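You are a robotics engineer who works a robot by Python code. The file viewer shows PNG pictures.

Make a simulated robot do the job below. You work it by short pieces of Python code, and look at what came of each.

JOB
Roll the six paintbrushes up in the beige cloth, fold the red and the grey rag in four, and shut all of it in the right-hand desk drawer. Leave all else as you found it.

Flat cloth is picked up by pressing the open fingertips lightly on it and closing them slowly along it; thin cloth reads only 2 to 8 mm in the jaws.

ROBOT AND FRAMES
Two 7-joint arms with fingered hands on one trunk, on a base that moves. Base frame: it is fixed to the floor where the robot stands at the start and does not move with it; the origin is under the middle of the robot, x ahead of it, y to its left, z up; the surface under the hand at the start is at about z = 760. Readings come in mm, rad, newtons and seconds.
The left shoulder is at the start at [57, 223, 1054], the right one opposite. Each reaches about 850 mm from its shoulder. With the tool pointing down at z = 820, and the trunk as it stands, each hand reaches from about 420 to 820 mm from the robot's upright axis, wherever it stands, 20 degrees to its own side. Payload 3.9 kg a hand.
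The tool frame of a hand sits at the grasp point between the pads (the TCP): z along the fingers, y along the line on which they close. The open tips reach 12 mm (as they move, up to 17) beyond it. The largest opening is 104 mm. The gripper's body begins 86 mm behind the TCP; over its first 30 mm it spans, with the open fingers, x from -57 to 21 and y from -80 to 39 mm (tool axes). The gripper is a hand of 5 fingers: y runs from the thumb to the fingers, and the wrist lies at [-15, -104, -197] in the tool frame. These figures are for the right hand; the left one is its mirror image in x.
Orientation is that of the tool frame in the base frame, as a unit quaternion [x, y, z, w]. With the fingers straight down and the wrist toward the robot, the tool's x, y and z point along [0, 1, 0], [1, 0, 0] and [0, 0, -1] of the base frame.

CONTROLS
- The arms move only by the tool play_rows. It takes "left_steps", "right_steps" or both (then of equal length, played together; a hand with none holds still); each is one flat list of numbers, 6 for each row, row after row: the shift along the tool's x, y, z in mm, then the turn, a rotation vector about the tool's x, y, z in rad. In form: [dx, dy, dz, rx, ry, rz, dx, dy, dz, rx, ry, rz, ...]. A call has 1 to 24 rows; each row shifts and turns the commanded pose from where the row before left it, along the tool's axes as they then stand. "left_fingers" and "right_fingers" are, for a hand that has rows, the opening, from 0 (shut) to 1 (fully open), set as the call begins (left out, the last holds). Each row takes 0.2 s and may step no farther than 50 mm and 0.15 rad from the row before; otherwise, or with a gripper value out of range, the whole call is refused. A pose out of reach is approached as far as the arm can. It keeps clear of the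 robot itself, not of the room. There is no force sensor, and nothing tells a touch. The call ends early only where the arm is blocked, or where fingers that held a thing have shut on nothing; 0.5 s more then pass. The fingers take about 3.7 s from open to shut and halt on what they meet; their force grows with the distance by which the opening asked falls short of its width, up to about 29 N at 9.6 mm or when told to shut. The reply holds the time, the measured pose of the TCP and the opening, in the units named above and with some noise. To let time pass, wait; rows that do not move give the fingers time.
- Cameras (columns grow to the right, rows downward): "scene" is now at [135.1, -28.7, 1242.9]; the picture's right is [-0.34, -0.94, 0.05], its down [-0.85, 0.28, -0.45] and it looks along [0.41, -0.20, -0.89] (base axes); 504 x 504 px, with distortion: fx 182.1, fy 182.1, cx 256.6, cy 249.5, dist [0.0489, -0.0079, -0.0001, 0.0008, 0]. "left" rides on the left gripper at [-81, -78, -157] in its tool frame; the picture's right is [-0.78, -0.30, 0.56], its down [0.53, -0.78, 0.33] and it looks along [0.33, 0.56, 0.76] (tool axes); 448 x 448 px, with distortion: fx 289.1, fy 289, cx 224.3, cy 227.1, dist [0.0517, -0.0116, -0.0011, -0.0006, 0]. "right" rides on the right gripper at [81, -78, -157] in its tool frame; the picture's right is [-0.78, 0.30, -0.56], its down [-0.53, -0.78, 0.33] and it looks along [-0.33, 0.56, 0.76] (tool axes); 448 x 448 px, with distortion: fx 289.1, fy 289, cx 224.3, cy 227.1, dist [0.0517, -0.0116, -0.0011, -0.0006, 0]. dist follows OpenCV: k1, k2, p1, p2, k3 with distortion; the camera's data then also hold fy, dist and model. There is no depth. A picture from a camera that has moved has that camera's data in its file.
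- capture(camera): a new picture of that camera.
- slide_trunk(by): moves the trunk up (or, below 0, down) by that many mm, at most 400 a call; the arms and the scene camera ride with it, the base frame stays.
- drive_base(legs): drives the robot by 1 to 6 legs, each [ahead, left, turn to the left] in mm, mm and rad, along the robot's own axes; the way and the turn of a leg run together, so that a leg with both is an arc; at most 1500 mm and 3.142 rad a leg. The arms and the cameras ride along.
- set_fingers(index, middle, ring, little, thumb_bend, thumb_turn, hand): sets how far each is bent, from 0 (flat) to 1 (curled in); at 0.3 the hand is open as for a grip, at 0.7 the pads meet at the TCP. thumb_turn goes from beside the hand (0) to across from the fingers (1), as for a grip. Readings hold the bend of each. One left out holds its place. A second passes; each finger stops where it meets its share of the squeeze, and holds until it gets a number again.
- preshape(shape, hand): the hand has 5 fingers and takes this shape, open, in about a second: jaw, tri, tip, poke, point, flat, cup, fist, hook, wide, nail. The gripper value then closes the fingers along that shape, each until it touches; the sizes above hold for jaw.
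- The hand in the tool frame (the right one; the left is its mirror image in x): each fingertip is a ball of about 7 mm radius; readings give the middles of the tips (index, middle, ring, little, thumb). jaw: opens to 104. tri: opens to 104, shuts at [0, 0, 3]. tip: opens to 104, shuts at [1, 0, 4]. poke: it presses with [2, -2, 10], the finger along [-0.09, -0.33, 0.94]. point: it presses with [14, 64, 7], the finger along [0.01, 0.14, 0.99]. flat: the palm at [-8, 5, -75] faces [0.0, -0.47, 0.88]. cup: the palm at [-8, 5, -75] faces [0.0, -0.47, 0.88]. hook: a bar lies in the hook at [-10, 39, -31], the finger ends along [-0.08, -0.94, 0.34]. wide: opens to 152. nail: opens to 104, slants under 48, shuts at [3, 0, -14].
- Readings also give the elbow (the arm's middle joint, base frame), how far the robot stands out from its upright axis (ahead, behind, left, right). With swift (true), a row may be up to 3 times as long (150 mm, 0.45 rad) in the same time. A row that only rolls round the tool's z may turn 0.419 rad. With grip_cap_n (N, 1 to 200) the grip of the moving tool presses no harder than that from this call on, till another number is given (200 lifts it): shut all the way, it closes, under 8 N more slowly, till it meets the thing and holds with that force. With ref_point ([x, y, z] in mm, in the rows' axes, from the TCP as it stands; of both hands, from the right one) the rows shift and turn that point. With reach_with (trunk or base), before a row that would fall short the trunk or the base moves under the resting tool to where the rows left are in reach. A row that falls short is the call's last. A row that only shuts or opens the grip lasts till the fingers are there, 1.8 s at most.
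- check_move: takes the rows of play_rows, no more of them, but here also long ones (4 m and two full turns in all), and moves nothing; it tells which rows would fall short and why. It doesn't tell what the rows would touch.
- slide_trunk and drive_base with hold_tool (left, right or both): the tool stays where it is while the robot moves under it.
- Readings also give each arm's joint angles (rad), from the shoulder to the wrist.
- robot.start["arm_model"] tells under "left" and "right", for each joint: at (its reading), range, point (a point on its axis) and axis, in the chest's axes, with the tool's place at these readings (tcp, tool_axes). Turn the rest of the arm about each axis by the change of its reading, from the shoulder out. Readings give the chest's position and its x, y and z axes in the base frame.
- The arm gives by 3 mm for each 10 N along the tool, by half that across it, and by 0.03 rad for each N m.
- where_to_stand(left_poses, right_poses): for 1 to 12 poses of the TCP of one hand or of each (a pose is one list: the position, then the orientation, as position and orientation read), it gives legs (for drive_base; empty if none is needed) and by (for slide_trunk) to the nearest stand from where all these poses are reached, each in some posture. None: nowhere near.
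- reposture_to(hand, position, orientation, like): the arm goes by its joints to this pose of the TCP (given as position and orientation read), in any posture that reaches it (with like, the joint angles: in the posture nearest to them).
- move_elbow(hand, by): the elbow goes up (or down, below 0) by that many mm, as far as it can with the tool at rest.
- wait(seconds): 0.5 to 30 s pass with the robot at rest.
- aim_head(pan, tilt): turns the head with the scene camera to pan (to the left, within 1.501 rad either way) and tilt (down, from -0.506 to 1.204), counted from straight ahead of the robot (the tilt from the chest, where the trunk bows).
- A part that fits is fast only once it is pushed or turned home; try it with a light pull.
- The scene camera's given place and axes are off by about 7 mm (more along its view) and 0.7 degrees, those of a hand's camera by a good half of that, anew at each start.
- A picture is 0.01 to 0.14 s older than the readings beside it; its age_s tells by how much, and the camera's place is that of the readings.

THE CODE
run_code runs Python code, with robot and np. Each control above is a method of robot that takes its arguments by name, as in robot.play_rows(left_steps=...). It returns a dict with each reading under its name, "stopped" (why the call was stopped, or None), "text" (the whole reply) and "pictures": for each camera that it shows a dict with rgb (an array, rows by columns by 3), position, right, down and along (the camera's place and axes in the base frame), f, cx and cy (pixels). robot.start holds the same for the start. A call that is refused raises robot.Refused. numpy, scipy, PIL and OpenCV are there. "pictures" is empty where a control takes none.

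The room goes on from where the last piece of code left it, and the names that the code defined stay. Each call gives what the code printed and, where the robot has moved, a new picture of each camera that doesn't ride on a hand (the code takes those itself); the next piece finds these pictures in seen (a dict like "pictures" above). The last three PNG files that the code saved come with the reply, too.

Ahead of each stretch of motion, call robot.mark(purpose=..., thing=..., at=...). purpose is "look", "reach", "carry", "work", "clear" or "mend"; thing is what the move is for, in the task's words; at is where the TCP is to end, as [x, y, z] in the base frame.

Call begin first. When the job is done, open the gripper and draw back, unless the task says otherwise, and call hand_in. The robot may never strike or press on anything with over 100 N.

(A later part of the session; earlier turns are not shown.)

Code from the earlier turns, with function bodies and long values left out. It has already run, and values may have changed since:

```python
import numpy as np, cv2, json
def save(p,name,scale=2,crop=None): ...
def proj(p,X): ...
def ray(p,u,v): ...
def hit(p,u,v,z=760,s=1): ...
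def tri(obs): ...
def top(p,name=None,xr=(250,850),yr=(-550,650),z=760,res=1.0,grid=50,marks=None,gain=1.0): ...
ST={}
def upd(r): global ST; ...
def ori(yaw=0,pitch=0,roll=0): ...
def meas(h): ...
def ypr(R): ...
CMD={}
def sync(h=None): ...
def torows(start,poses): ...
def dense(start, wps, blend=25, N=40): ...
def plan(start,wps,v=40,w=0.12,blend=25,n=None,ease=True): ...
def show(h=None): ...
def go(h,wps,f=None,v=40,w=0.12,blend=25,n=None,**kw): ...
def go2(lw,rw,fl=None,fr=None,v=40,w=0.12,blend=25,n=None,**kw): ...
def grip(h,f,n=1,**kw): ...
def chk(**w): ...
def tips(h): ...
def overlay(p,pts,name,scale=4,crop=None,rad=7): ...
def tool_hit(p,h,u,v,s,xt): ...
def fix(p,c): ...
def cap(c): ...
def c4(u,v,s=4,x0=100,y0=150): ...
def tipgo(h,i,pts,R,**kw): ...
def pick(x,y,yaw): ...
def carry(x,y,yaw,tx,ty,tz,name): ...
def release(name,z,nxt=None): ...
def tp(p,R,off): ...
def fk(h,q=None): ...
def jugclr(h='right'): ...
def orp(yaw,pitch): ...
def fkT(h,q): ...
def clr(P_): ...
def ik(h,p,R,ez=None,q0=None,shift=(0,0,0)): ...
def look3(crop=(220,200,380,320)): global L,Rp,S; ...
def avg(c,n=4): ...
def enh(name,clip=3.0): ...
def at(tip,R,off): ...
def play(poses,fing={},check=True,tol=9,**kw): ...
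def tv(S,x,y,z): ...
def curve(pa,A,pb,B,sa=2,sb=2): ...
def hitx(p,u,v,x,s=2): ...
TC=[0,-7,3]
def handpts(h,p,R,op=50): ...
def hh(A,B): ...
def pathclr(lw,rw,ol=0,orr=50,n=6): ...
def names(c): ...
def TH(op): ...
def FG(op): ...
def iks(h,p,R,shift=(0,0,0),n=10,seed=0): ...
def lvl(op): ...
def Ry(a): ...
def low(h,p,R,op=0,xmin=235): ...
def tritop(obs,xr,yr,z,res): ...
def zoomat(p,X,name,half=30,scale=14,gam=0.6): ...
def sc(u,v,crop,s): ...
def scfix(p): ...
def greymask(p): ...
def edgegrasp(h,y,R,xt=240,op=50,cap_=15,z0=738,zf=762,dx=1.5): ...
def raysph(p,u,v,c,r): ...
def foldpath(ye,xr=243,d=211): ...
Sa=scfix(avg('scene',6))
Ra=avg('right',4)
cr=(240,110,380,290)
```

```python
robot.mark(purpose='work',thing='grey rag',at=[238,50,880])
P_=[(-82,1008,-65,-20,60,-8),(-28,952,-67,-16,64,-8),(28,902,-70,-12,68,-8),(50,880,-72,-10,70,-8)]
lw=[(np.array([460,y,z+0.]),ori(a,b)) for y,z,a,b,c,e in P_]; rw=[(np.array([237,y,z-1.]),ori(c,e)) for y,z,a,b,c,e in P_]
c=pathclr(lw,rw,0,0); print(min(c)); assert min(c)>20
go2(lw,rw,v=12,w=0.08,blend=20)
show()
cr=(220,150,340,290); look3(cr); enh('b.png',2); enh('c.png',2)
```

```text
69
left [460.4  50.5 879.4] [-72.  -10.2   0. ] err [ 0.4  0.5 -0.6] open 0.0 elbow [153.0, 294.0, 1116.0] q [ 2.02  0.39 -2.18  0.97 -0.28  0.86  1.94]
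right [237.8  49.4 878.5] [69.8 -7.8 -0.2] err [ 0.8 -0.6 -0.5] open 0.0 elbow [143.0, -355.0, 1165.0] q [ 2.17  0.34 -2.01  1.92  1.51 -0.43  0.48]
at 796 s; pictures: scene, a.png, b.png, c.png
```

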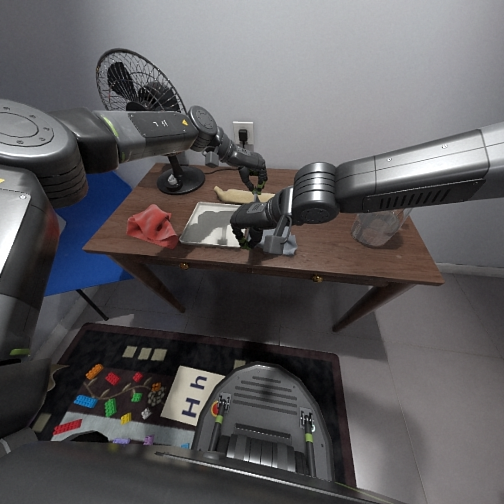

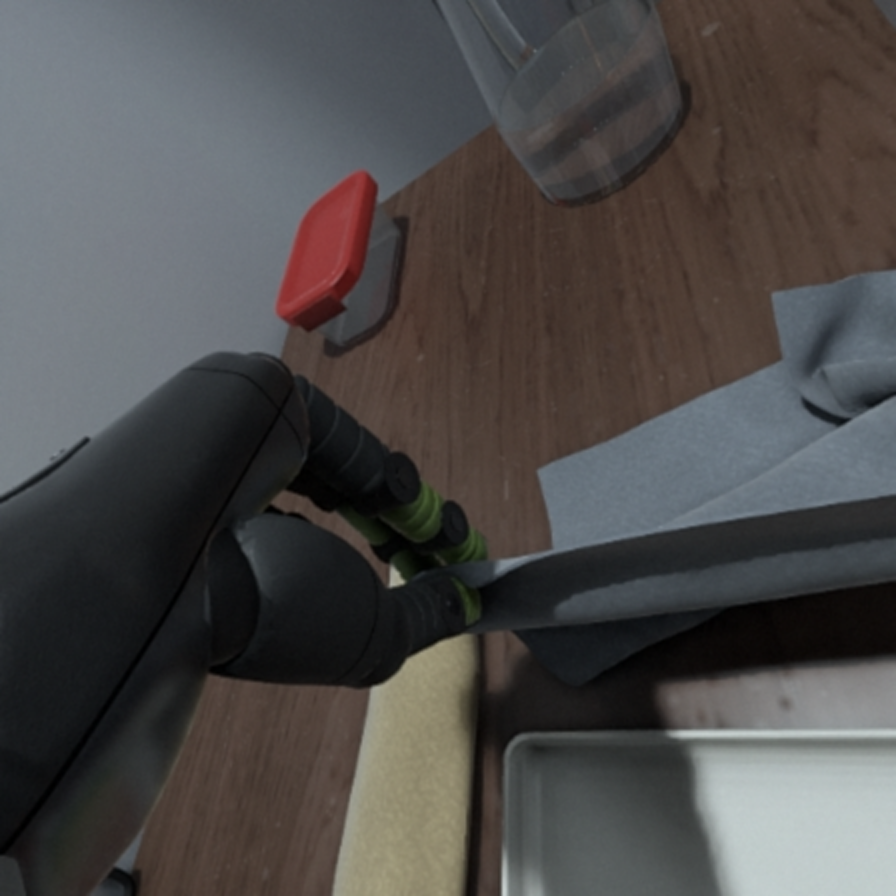

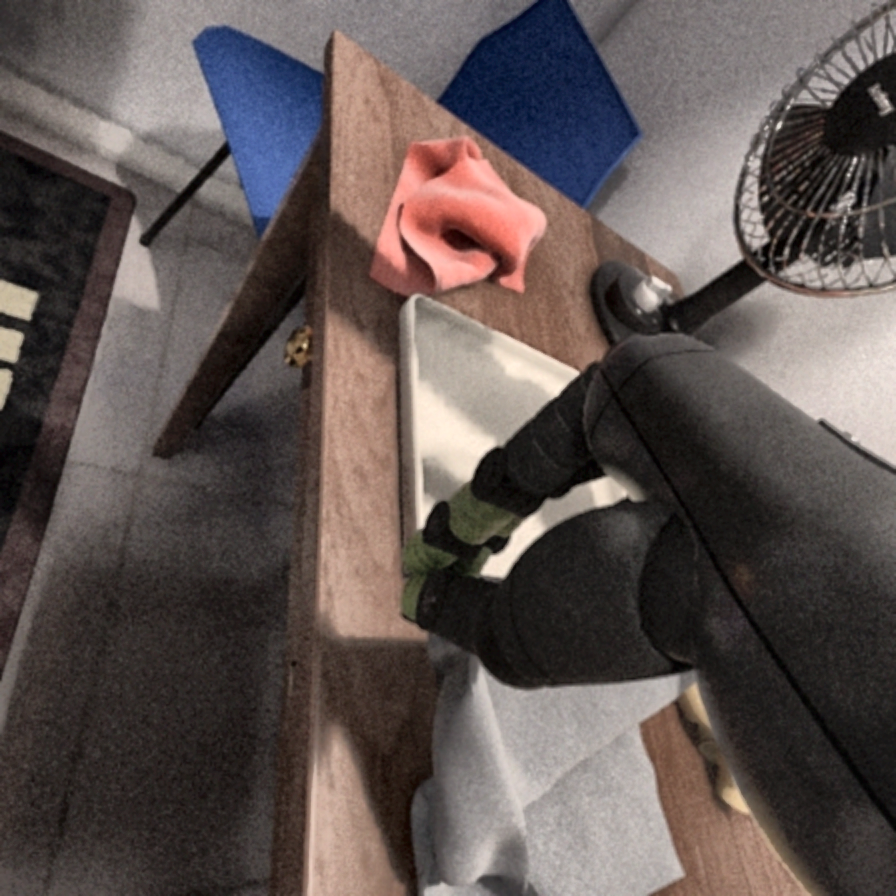

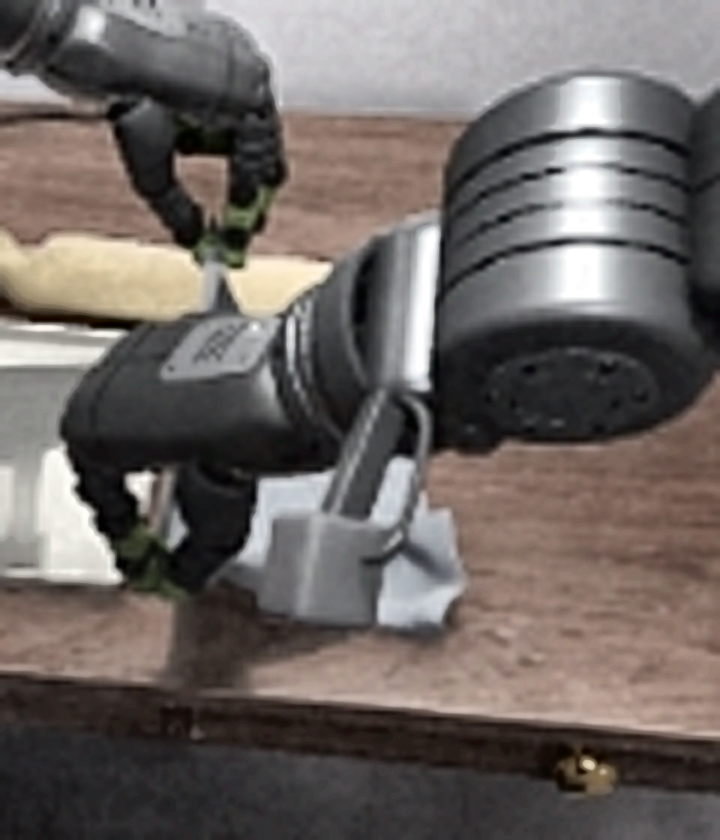

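```python
La=avg('left',4); Ra=avg('right',4); Sa=scfix(avg('scene',6))
top(La,'a.png',(220,520),(-150,100),z=765,res=0.3,grid=25); enh('a.png',2)
top(Ra,'b.png',(220,520),(-150,100),z=765,res=0.3,grid=25); enh('b.png',2)
top(Sa,'c.png',(220,520),(-150,100),z=765,res=0.3,grid=25); enh('c.png',2)
```

```text
at 796 s; pictures: a.png, b.png, c.png
```

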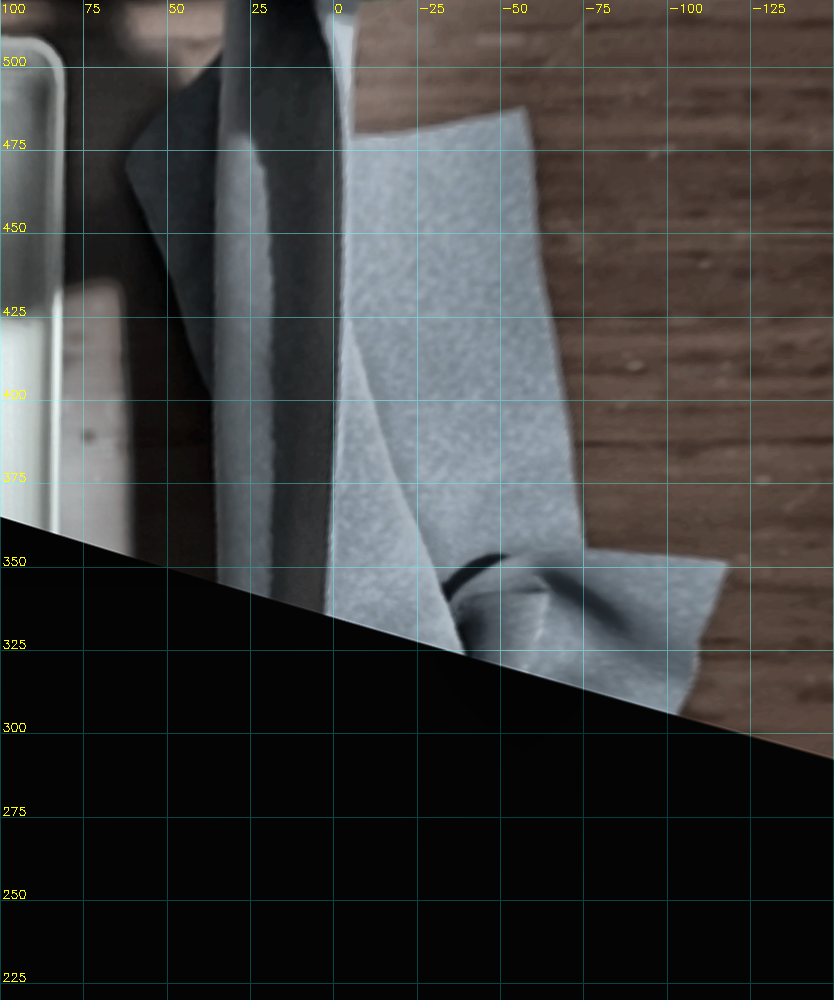

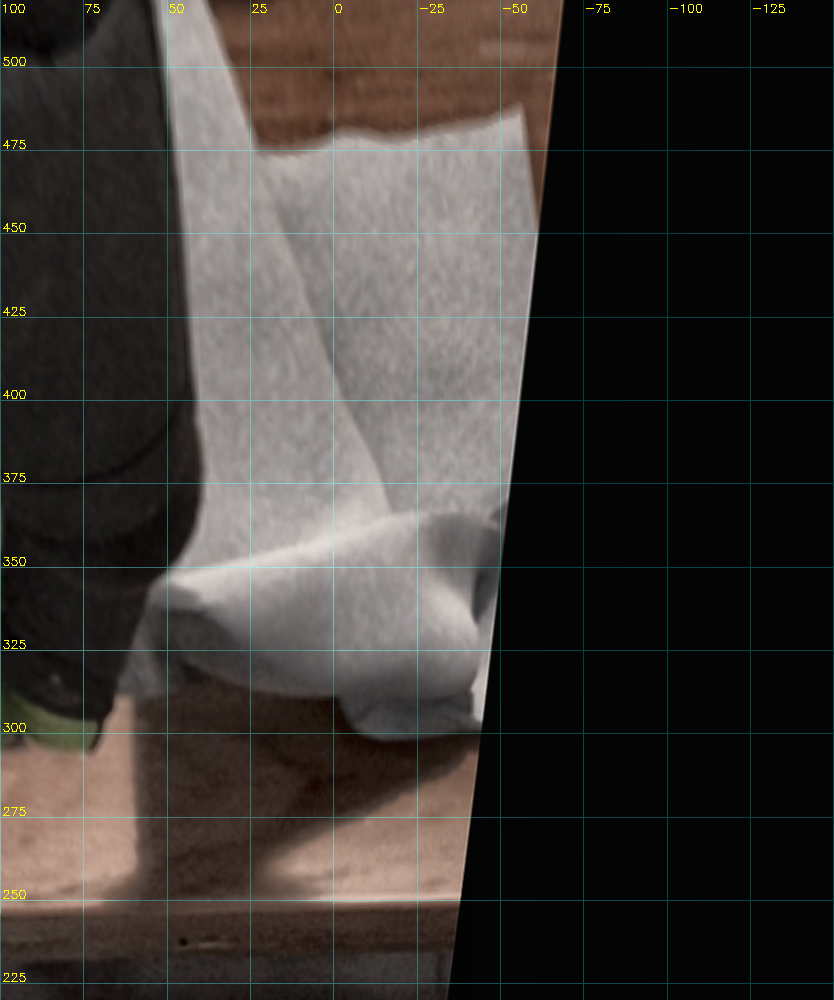

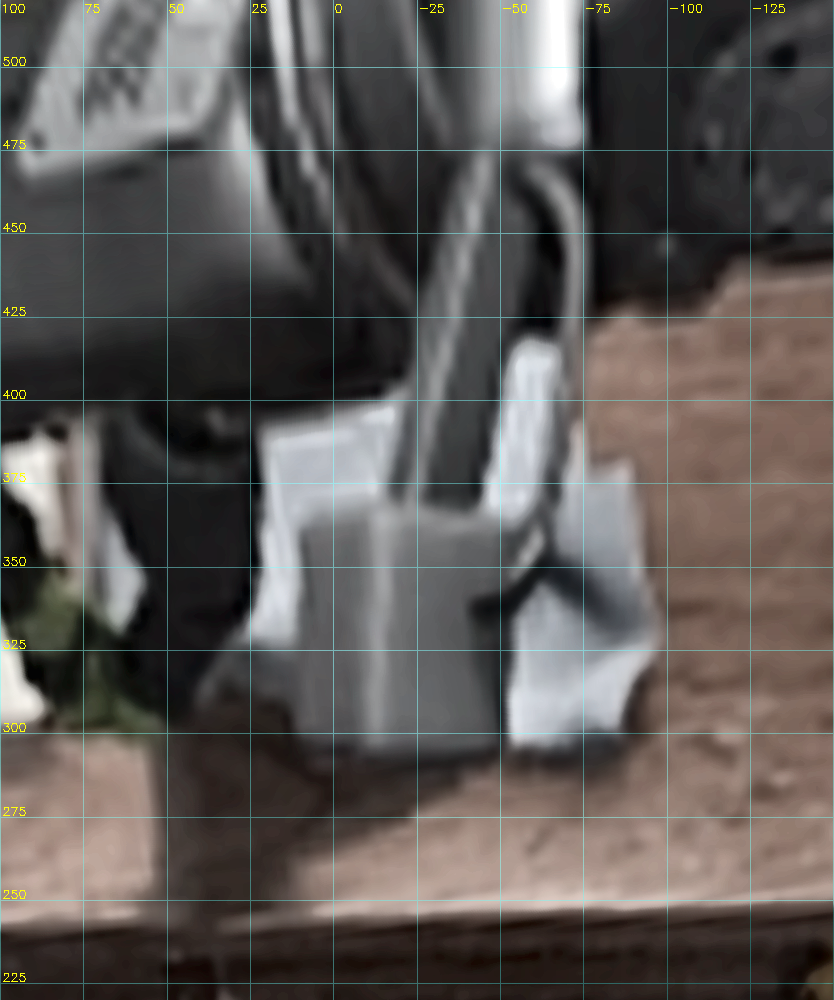

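```python
robot.mark(purpose='mend',thing='grey rag',at=[236,150,772])
P_=[(100,835,-73,-14,70,-10),(140,800,-74,-18,70,-14),(152,790,-74,-20,70,-16)]
lw=[(np.array([458,y,max(z,805)+0.]),ori(a,b)) for y,z,a,b,c,e in P_]; rw=[(np.array([236,y,z-12.]),ori(c,e)) for y,z,a,b,c,e in P_]
c=pathclr(lw,rw,0,0); print(min(c)); assert min(c)>20
for h,w in (('left',lw),('right',rw)):
    q=None
    for p,R in w:
        q,e,P_=ik(h,p,R,q0=q); print(h,p,round(e,1),q.round(2),P_[3].round(),P_[5].round())
go2(lw,rw,v=12,w=0.08,blend=15)
show()
cr=(200,170,340,290); look3(cr); enh('b.png',2); enh('c.png',2)
```

```text
76
left [458. 100. 835.] 0.0 [ 1.93  0.52 -2.12  0.99 -0.26  0.88  1.77] [ 150.  335. 1081.] [ 429.  247. 1001.]
left [458. 140. 805.] 0.0 [ 1.81  0.58 -2.05  0.9  -0.21  0.96  1.6 ] [ 143.  352. 1048.] [428. 298. 960.]
left [458. 152. 805.] 0.0 [ 1.79  0.6  -2.02  0.87 -0.19  1.    1.56] [ 139.  358. 1041.] [427. 315. 955.]
right [236. 100. 823.] 0.0 [ 1.97  0.23 -1.94  1.84  1.15 -0.48  0.72] [ 178. -317. 1104.] [203. -34. 999.]
right [236. 140. 788.] 0.0 [ 1.78  0.16 -1.88  1.76  0.9  -0.5   0.82] [ 187. -294. 1045.] [199.  -5. 954.]
right [236. 152. 778.] 0.0 [ 1.72  0.15 -1.85  1.73  0.81 -0.5   0.85] [ 187. -289. 1024.] [197.   1. 939.]
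left [458.4 152.7 804.6] [-74.  -19.7  -0.1] err [ 0.4  0.7 -0.4] open 0.0 elbow [136.0, 349.0, 1037.0] q [ 1.75  0.58 -2.    0.82 -0.19  1.02  1.55]
right [235.8 151.8 777.4] [ 70.2 -15.9  -0.3] err [-0.2 -0.2 -0.6] open 0.0 elbow [180.0, -286.0, 1034.0] q [ 1.74  0.13 -1.9   1.71  0.79 -0.46  0.9 ]
at 800 s; pictures: scene, a.png, b.png, c.png
```

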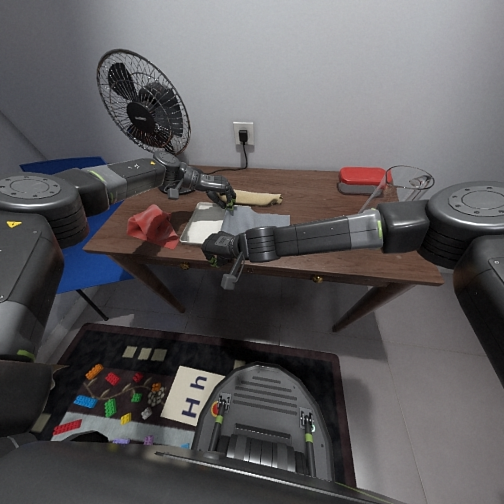

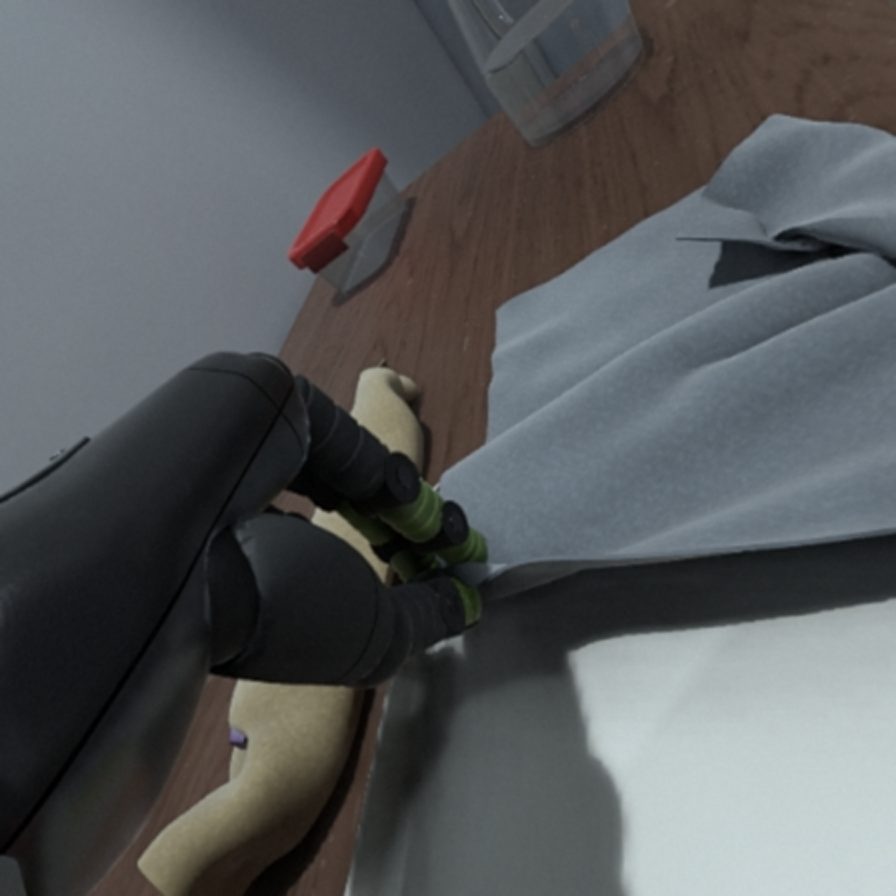

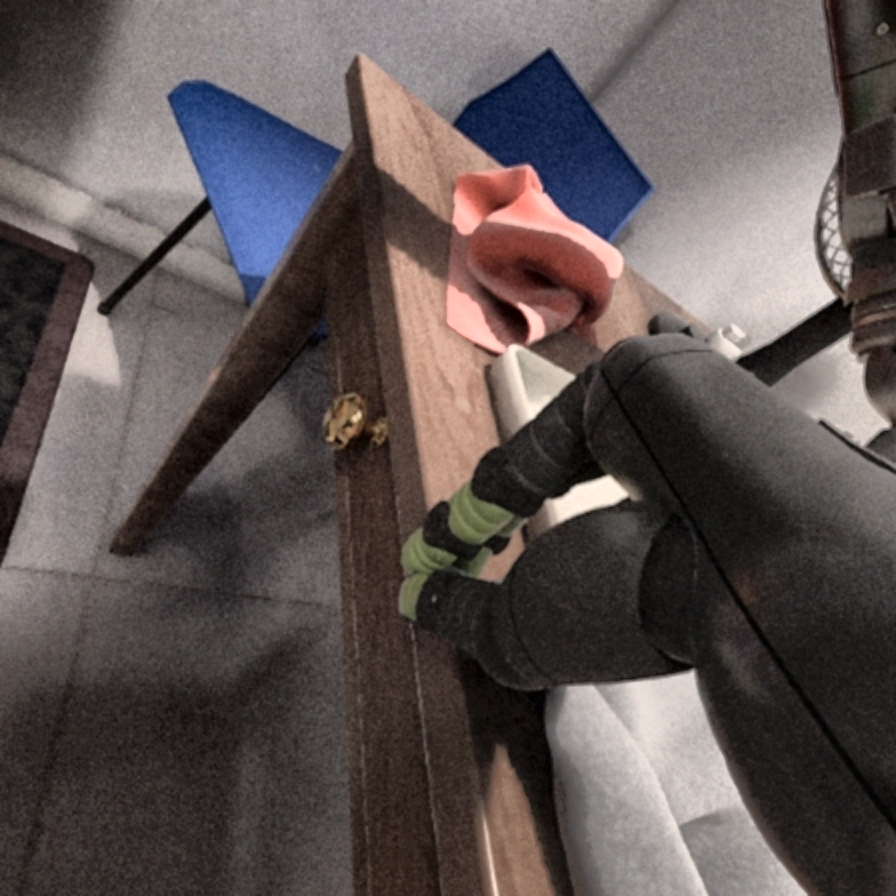

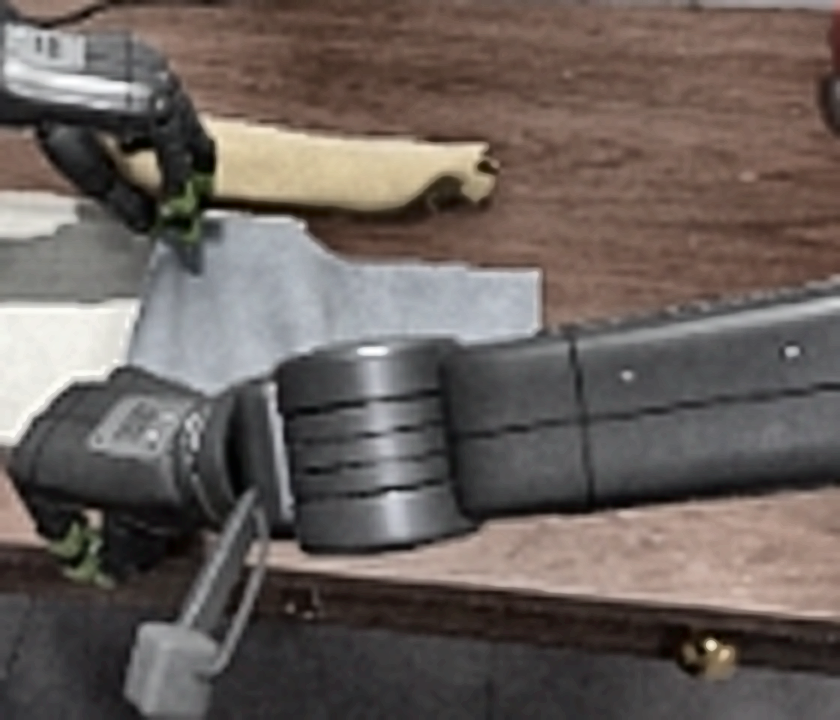

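```python
redR1=avg('right',3)
go('right',[CMD['right']],f=40/104,n=4)
rw=[(np.array([222,150,790.]),ori(68,-16)),(np.array([215,110,835.]),ori(55,-15)),(np.array([270,-60,860.]),ori(15,-8)),(np.array([300,-115,850.]),ori(5,-5))]
c=pathclr([CMD['left']]*4,rw,0,40); print(min(c)); assert min(c)>20
robot.mark(purpose='reach',thing='grey rag',at=[350,-70,785])
go('right',rw,v=[8,18,30,20],w=0.14,blend=15)
show('right')
Ra=avg('right',4); La=avg('left',3); Sa=scfix(avg('scene',5))
save(Ra,'a.png',2); enh('a.png',2); save(La,'b.png',5,(280,30,448,180)); enh('b.png',2); save(Sa,'c.png',9,(215,195,335,285)); enh('c.png',2)
```

```text
107
right [ 300.7 -115.1  849.7] [ 5.3 -5.   0. ] err [ 0.7 -0.1 -0.3] open 38.6 elbow [128.0, -439.0, 1069.0] q [ 1.85  0.63 -1.72  2.1   0.86 -1.35  1.51]
at 810 s; pictures: scene, a.png, b.png, c.png
```

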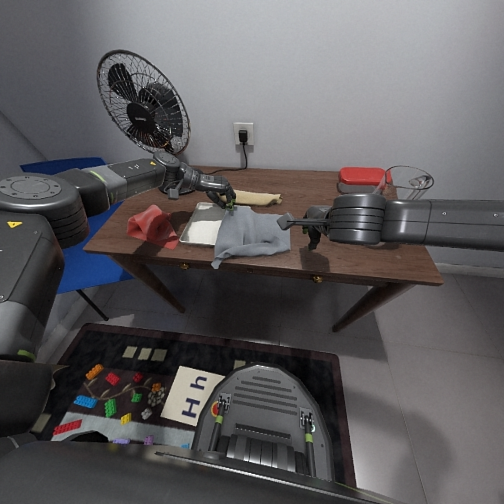

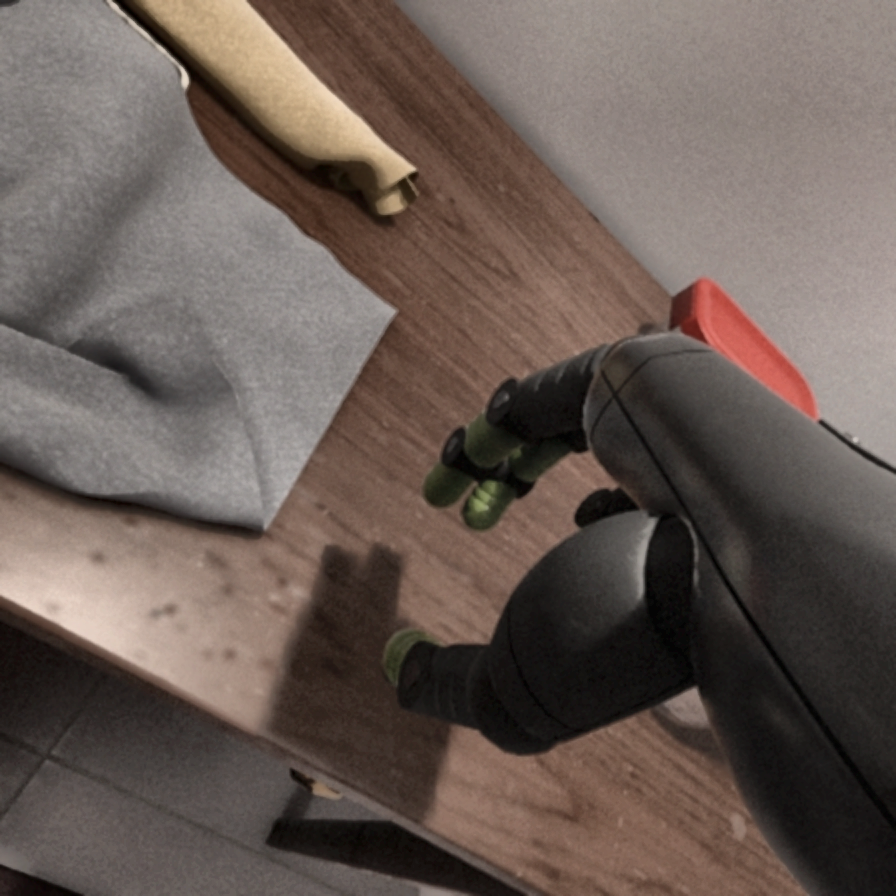

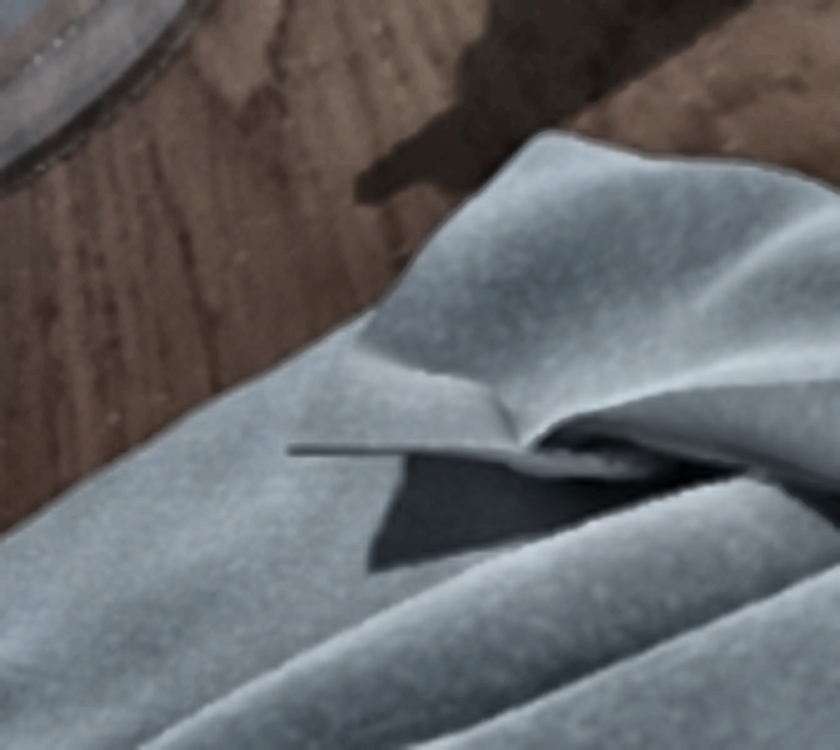

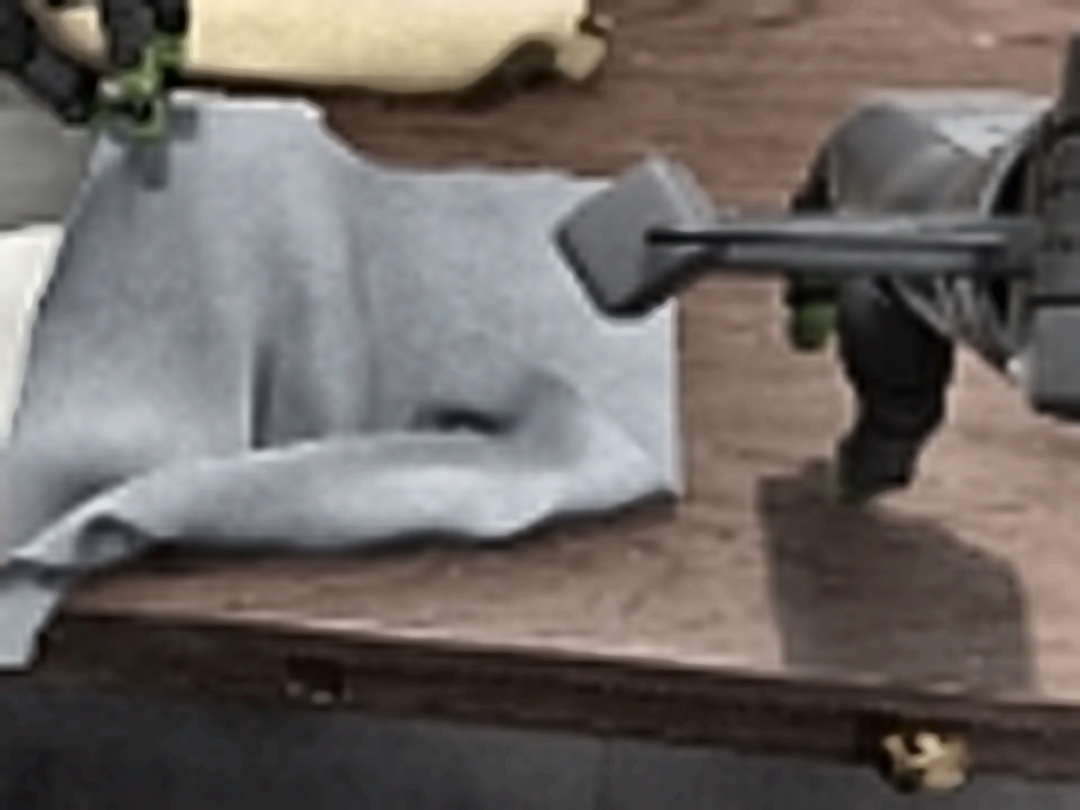

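```python
show()
print(TC)
look3((150,100,350,300))
```

```text
left [458.7 152.6 804.4] [-74.  -19.7  -0.1] err [ 0.7  0.6 -0.6] open 0.0 elbow [136.1, 348.0, 1037.0] q [ 1.75  0.58 -2.    0.81 -0.19  1.03  1.55]
right [ 300.7 -115.1  849.7] [ 5.3 -5.   0. ] err [ 0.7 -0.1 -0.3] open 38.6 elbow [128.0, -439.0, 1069.0] q [ 1.85  0.63 -1.72  2.1   0.86 -1.35  1.51]
[0, -7, 3]
at 810 s; pictures: a.png, b.png, c.png
```

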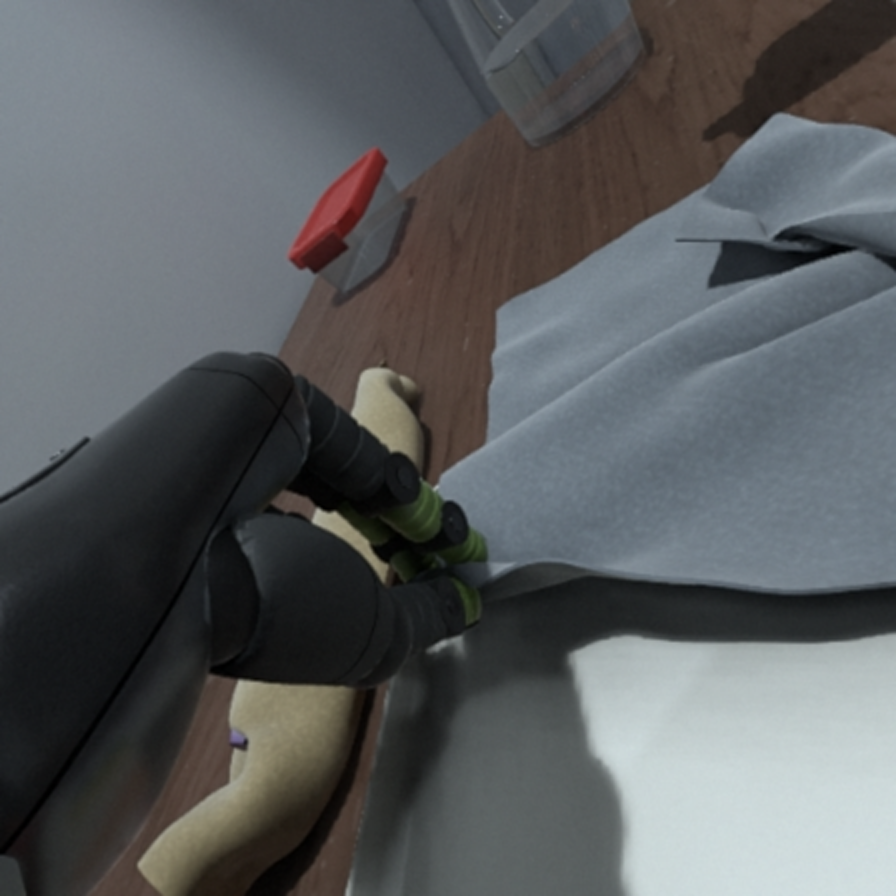

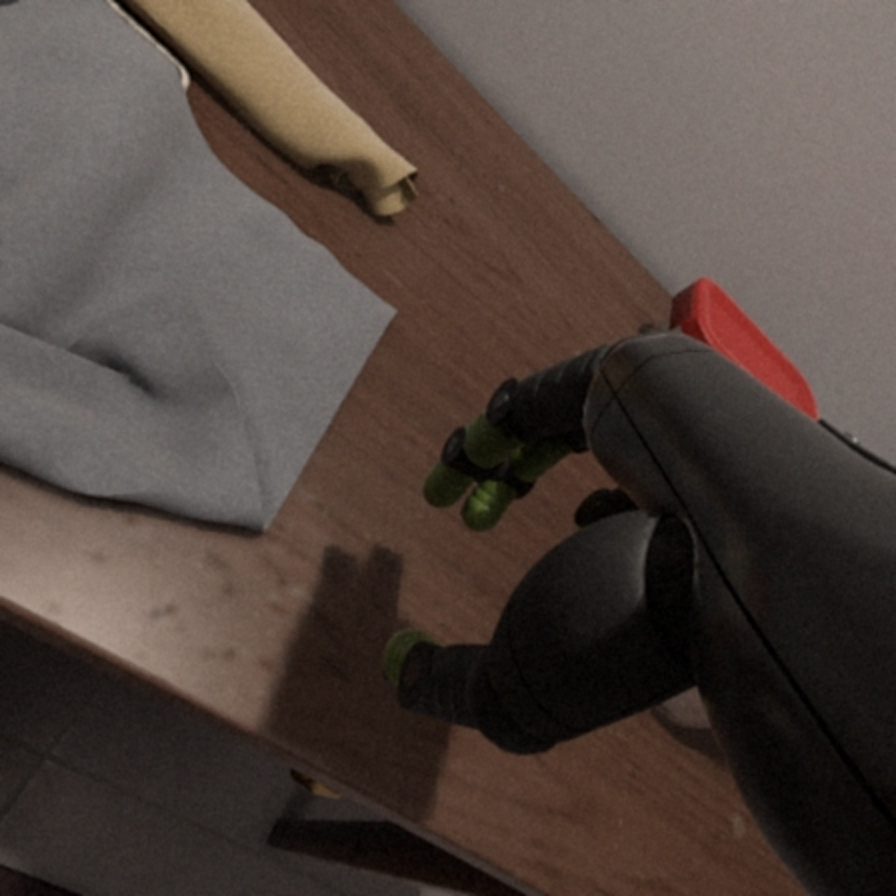

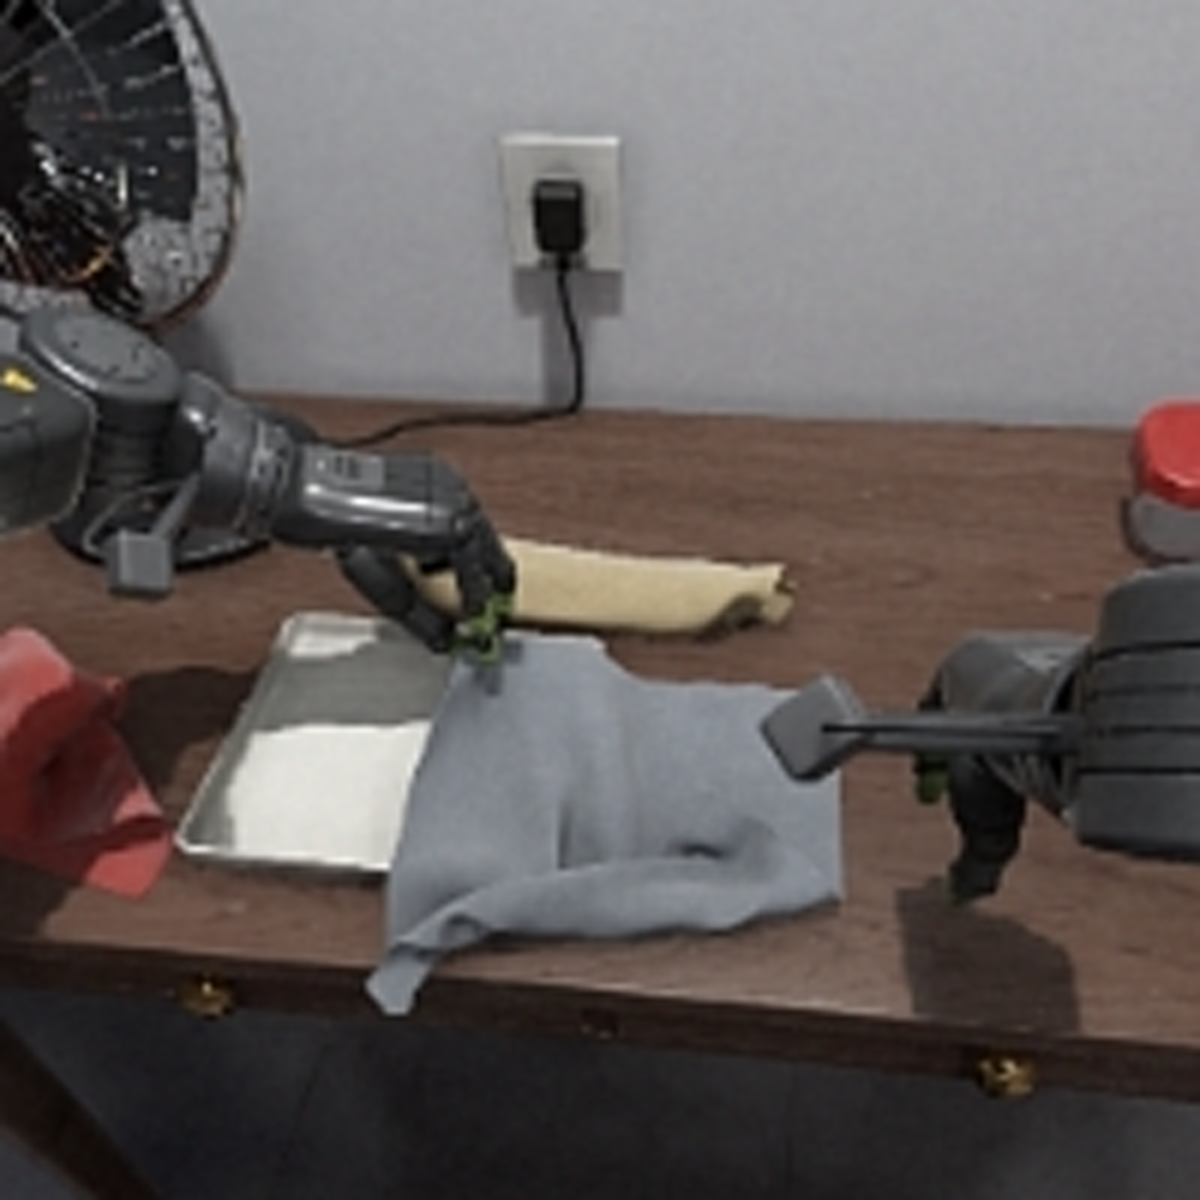

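```python
La=avg('left',6); Ra=avg('right',6); Sa=avg('scene',6)
save(La,'a.png',8,(320,45,448,160)); enh('a.png')
save(Ra,'b.png',6,(0,130,170,290)); enh('b.png')
```

```text
at 810 s; pictures: a.png, b.png
```

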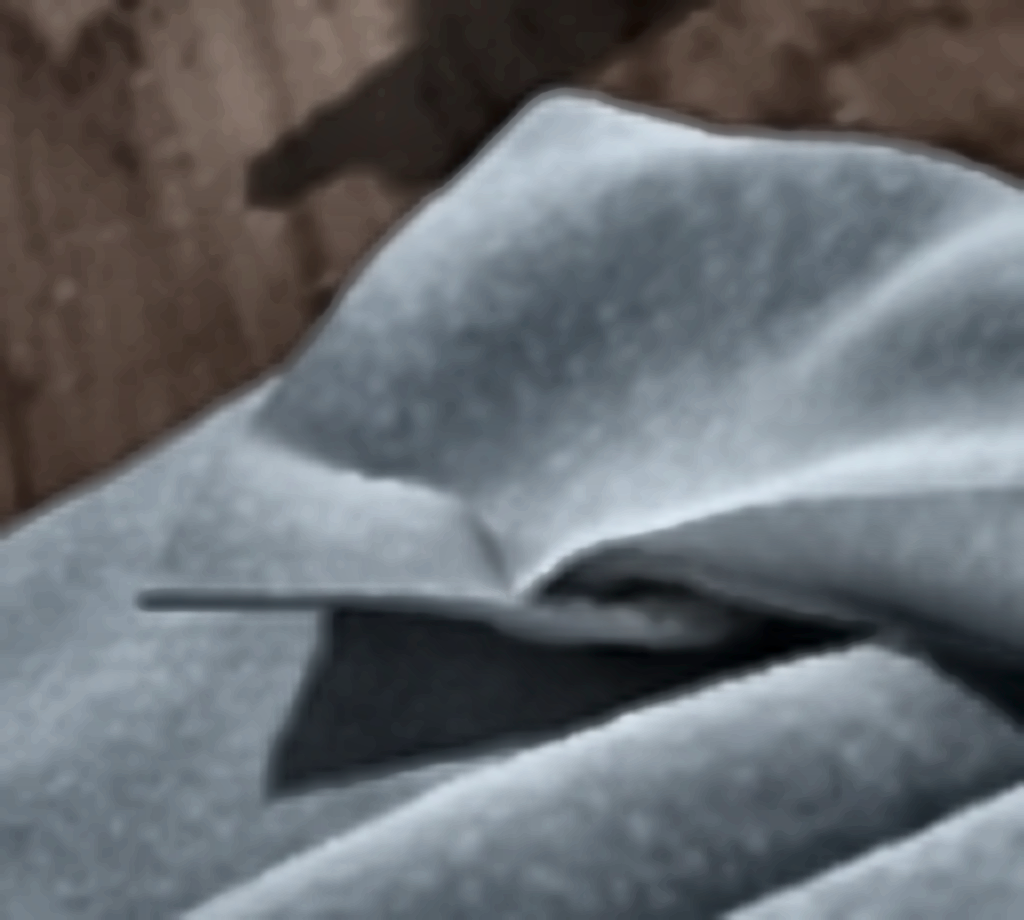

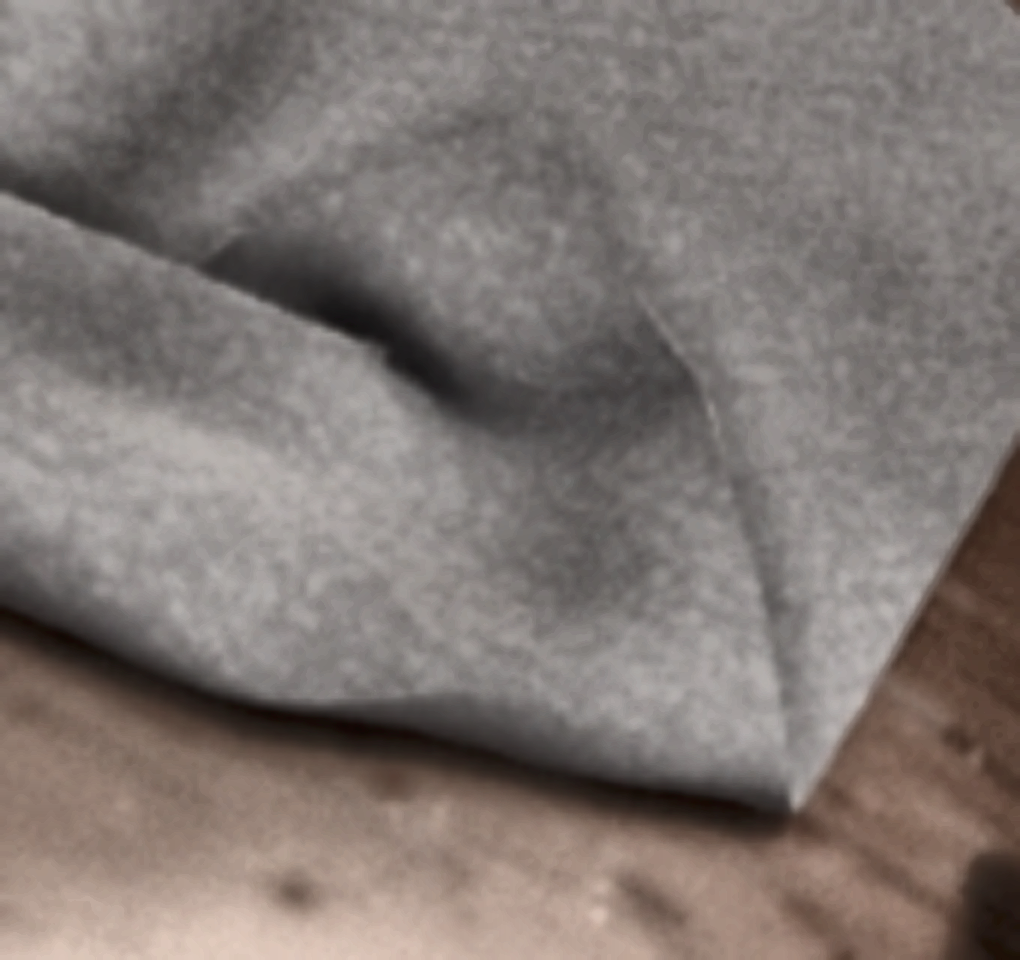

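```python
cl=(320,45,448,160); cr=(0,130,170,290)
def T2(a,b): 
    X,e=tri([(La,*sc(*a,cl,8),1),(Ra,*sc(*b,cr,6),1)]); return X.round(1),np.round(e,1)
print('tip',T2((140,600),(545,105)))
print('kink',T2((255,420),(700,380)))
print('fold end',T2((550,92),(795,805)))
print('hem2',T2((740,620),(230,245)))
print('hem3',T2((515,595),(440,385)))
print('shadow',hit(La,*sc(275,795,cl,8),763))
top(Ra,'a.png',xr=(200,520),yr=(-140,200),z=775,res=0.35,grid=20); 
top(scfix(Sa),'b.png',xr=(200,520),yr=(-140,200),z=770,res=0.35,grid=20)
```

```text
tip (array([370.3,  14.7, 792.3]), array([0.9, 0.9]))
kink (array([356.2, -22.5, 783.3]), array([0.3, 0.3]))
fold end (array([317.4, -68.2, 775.2]), array([1.8, 1.8]))
hem2 (array([331.4,  31.7, 772.6]), array([5.7, 5.7]))
hem3 (array([341.7,   3.4, 764.8]), array([1.1, 1.1]))
shadow [367.08288426  15.16794887 763.        ]
at 810 s; pictures: a.png, b.png
```

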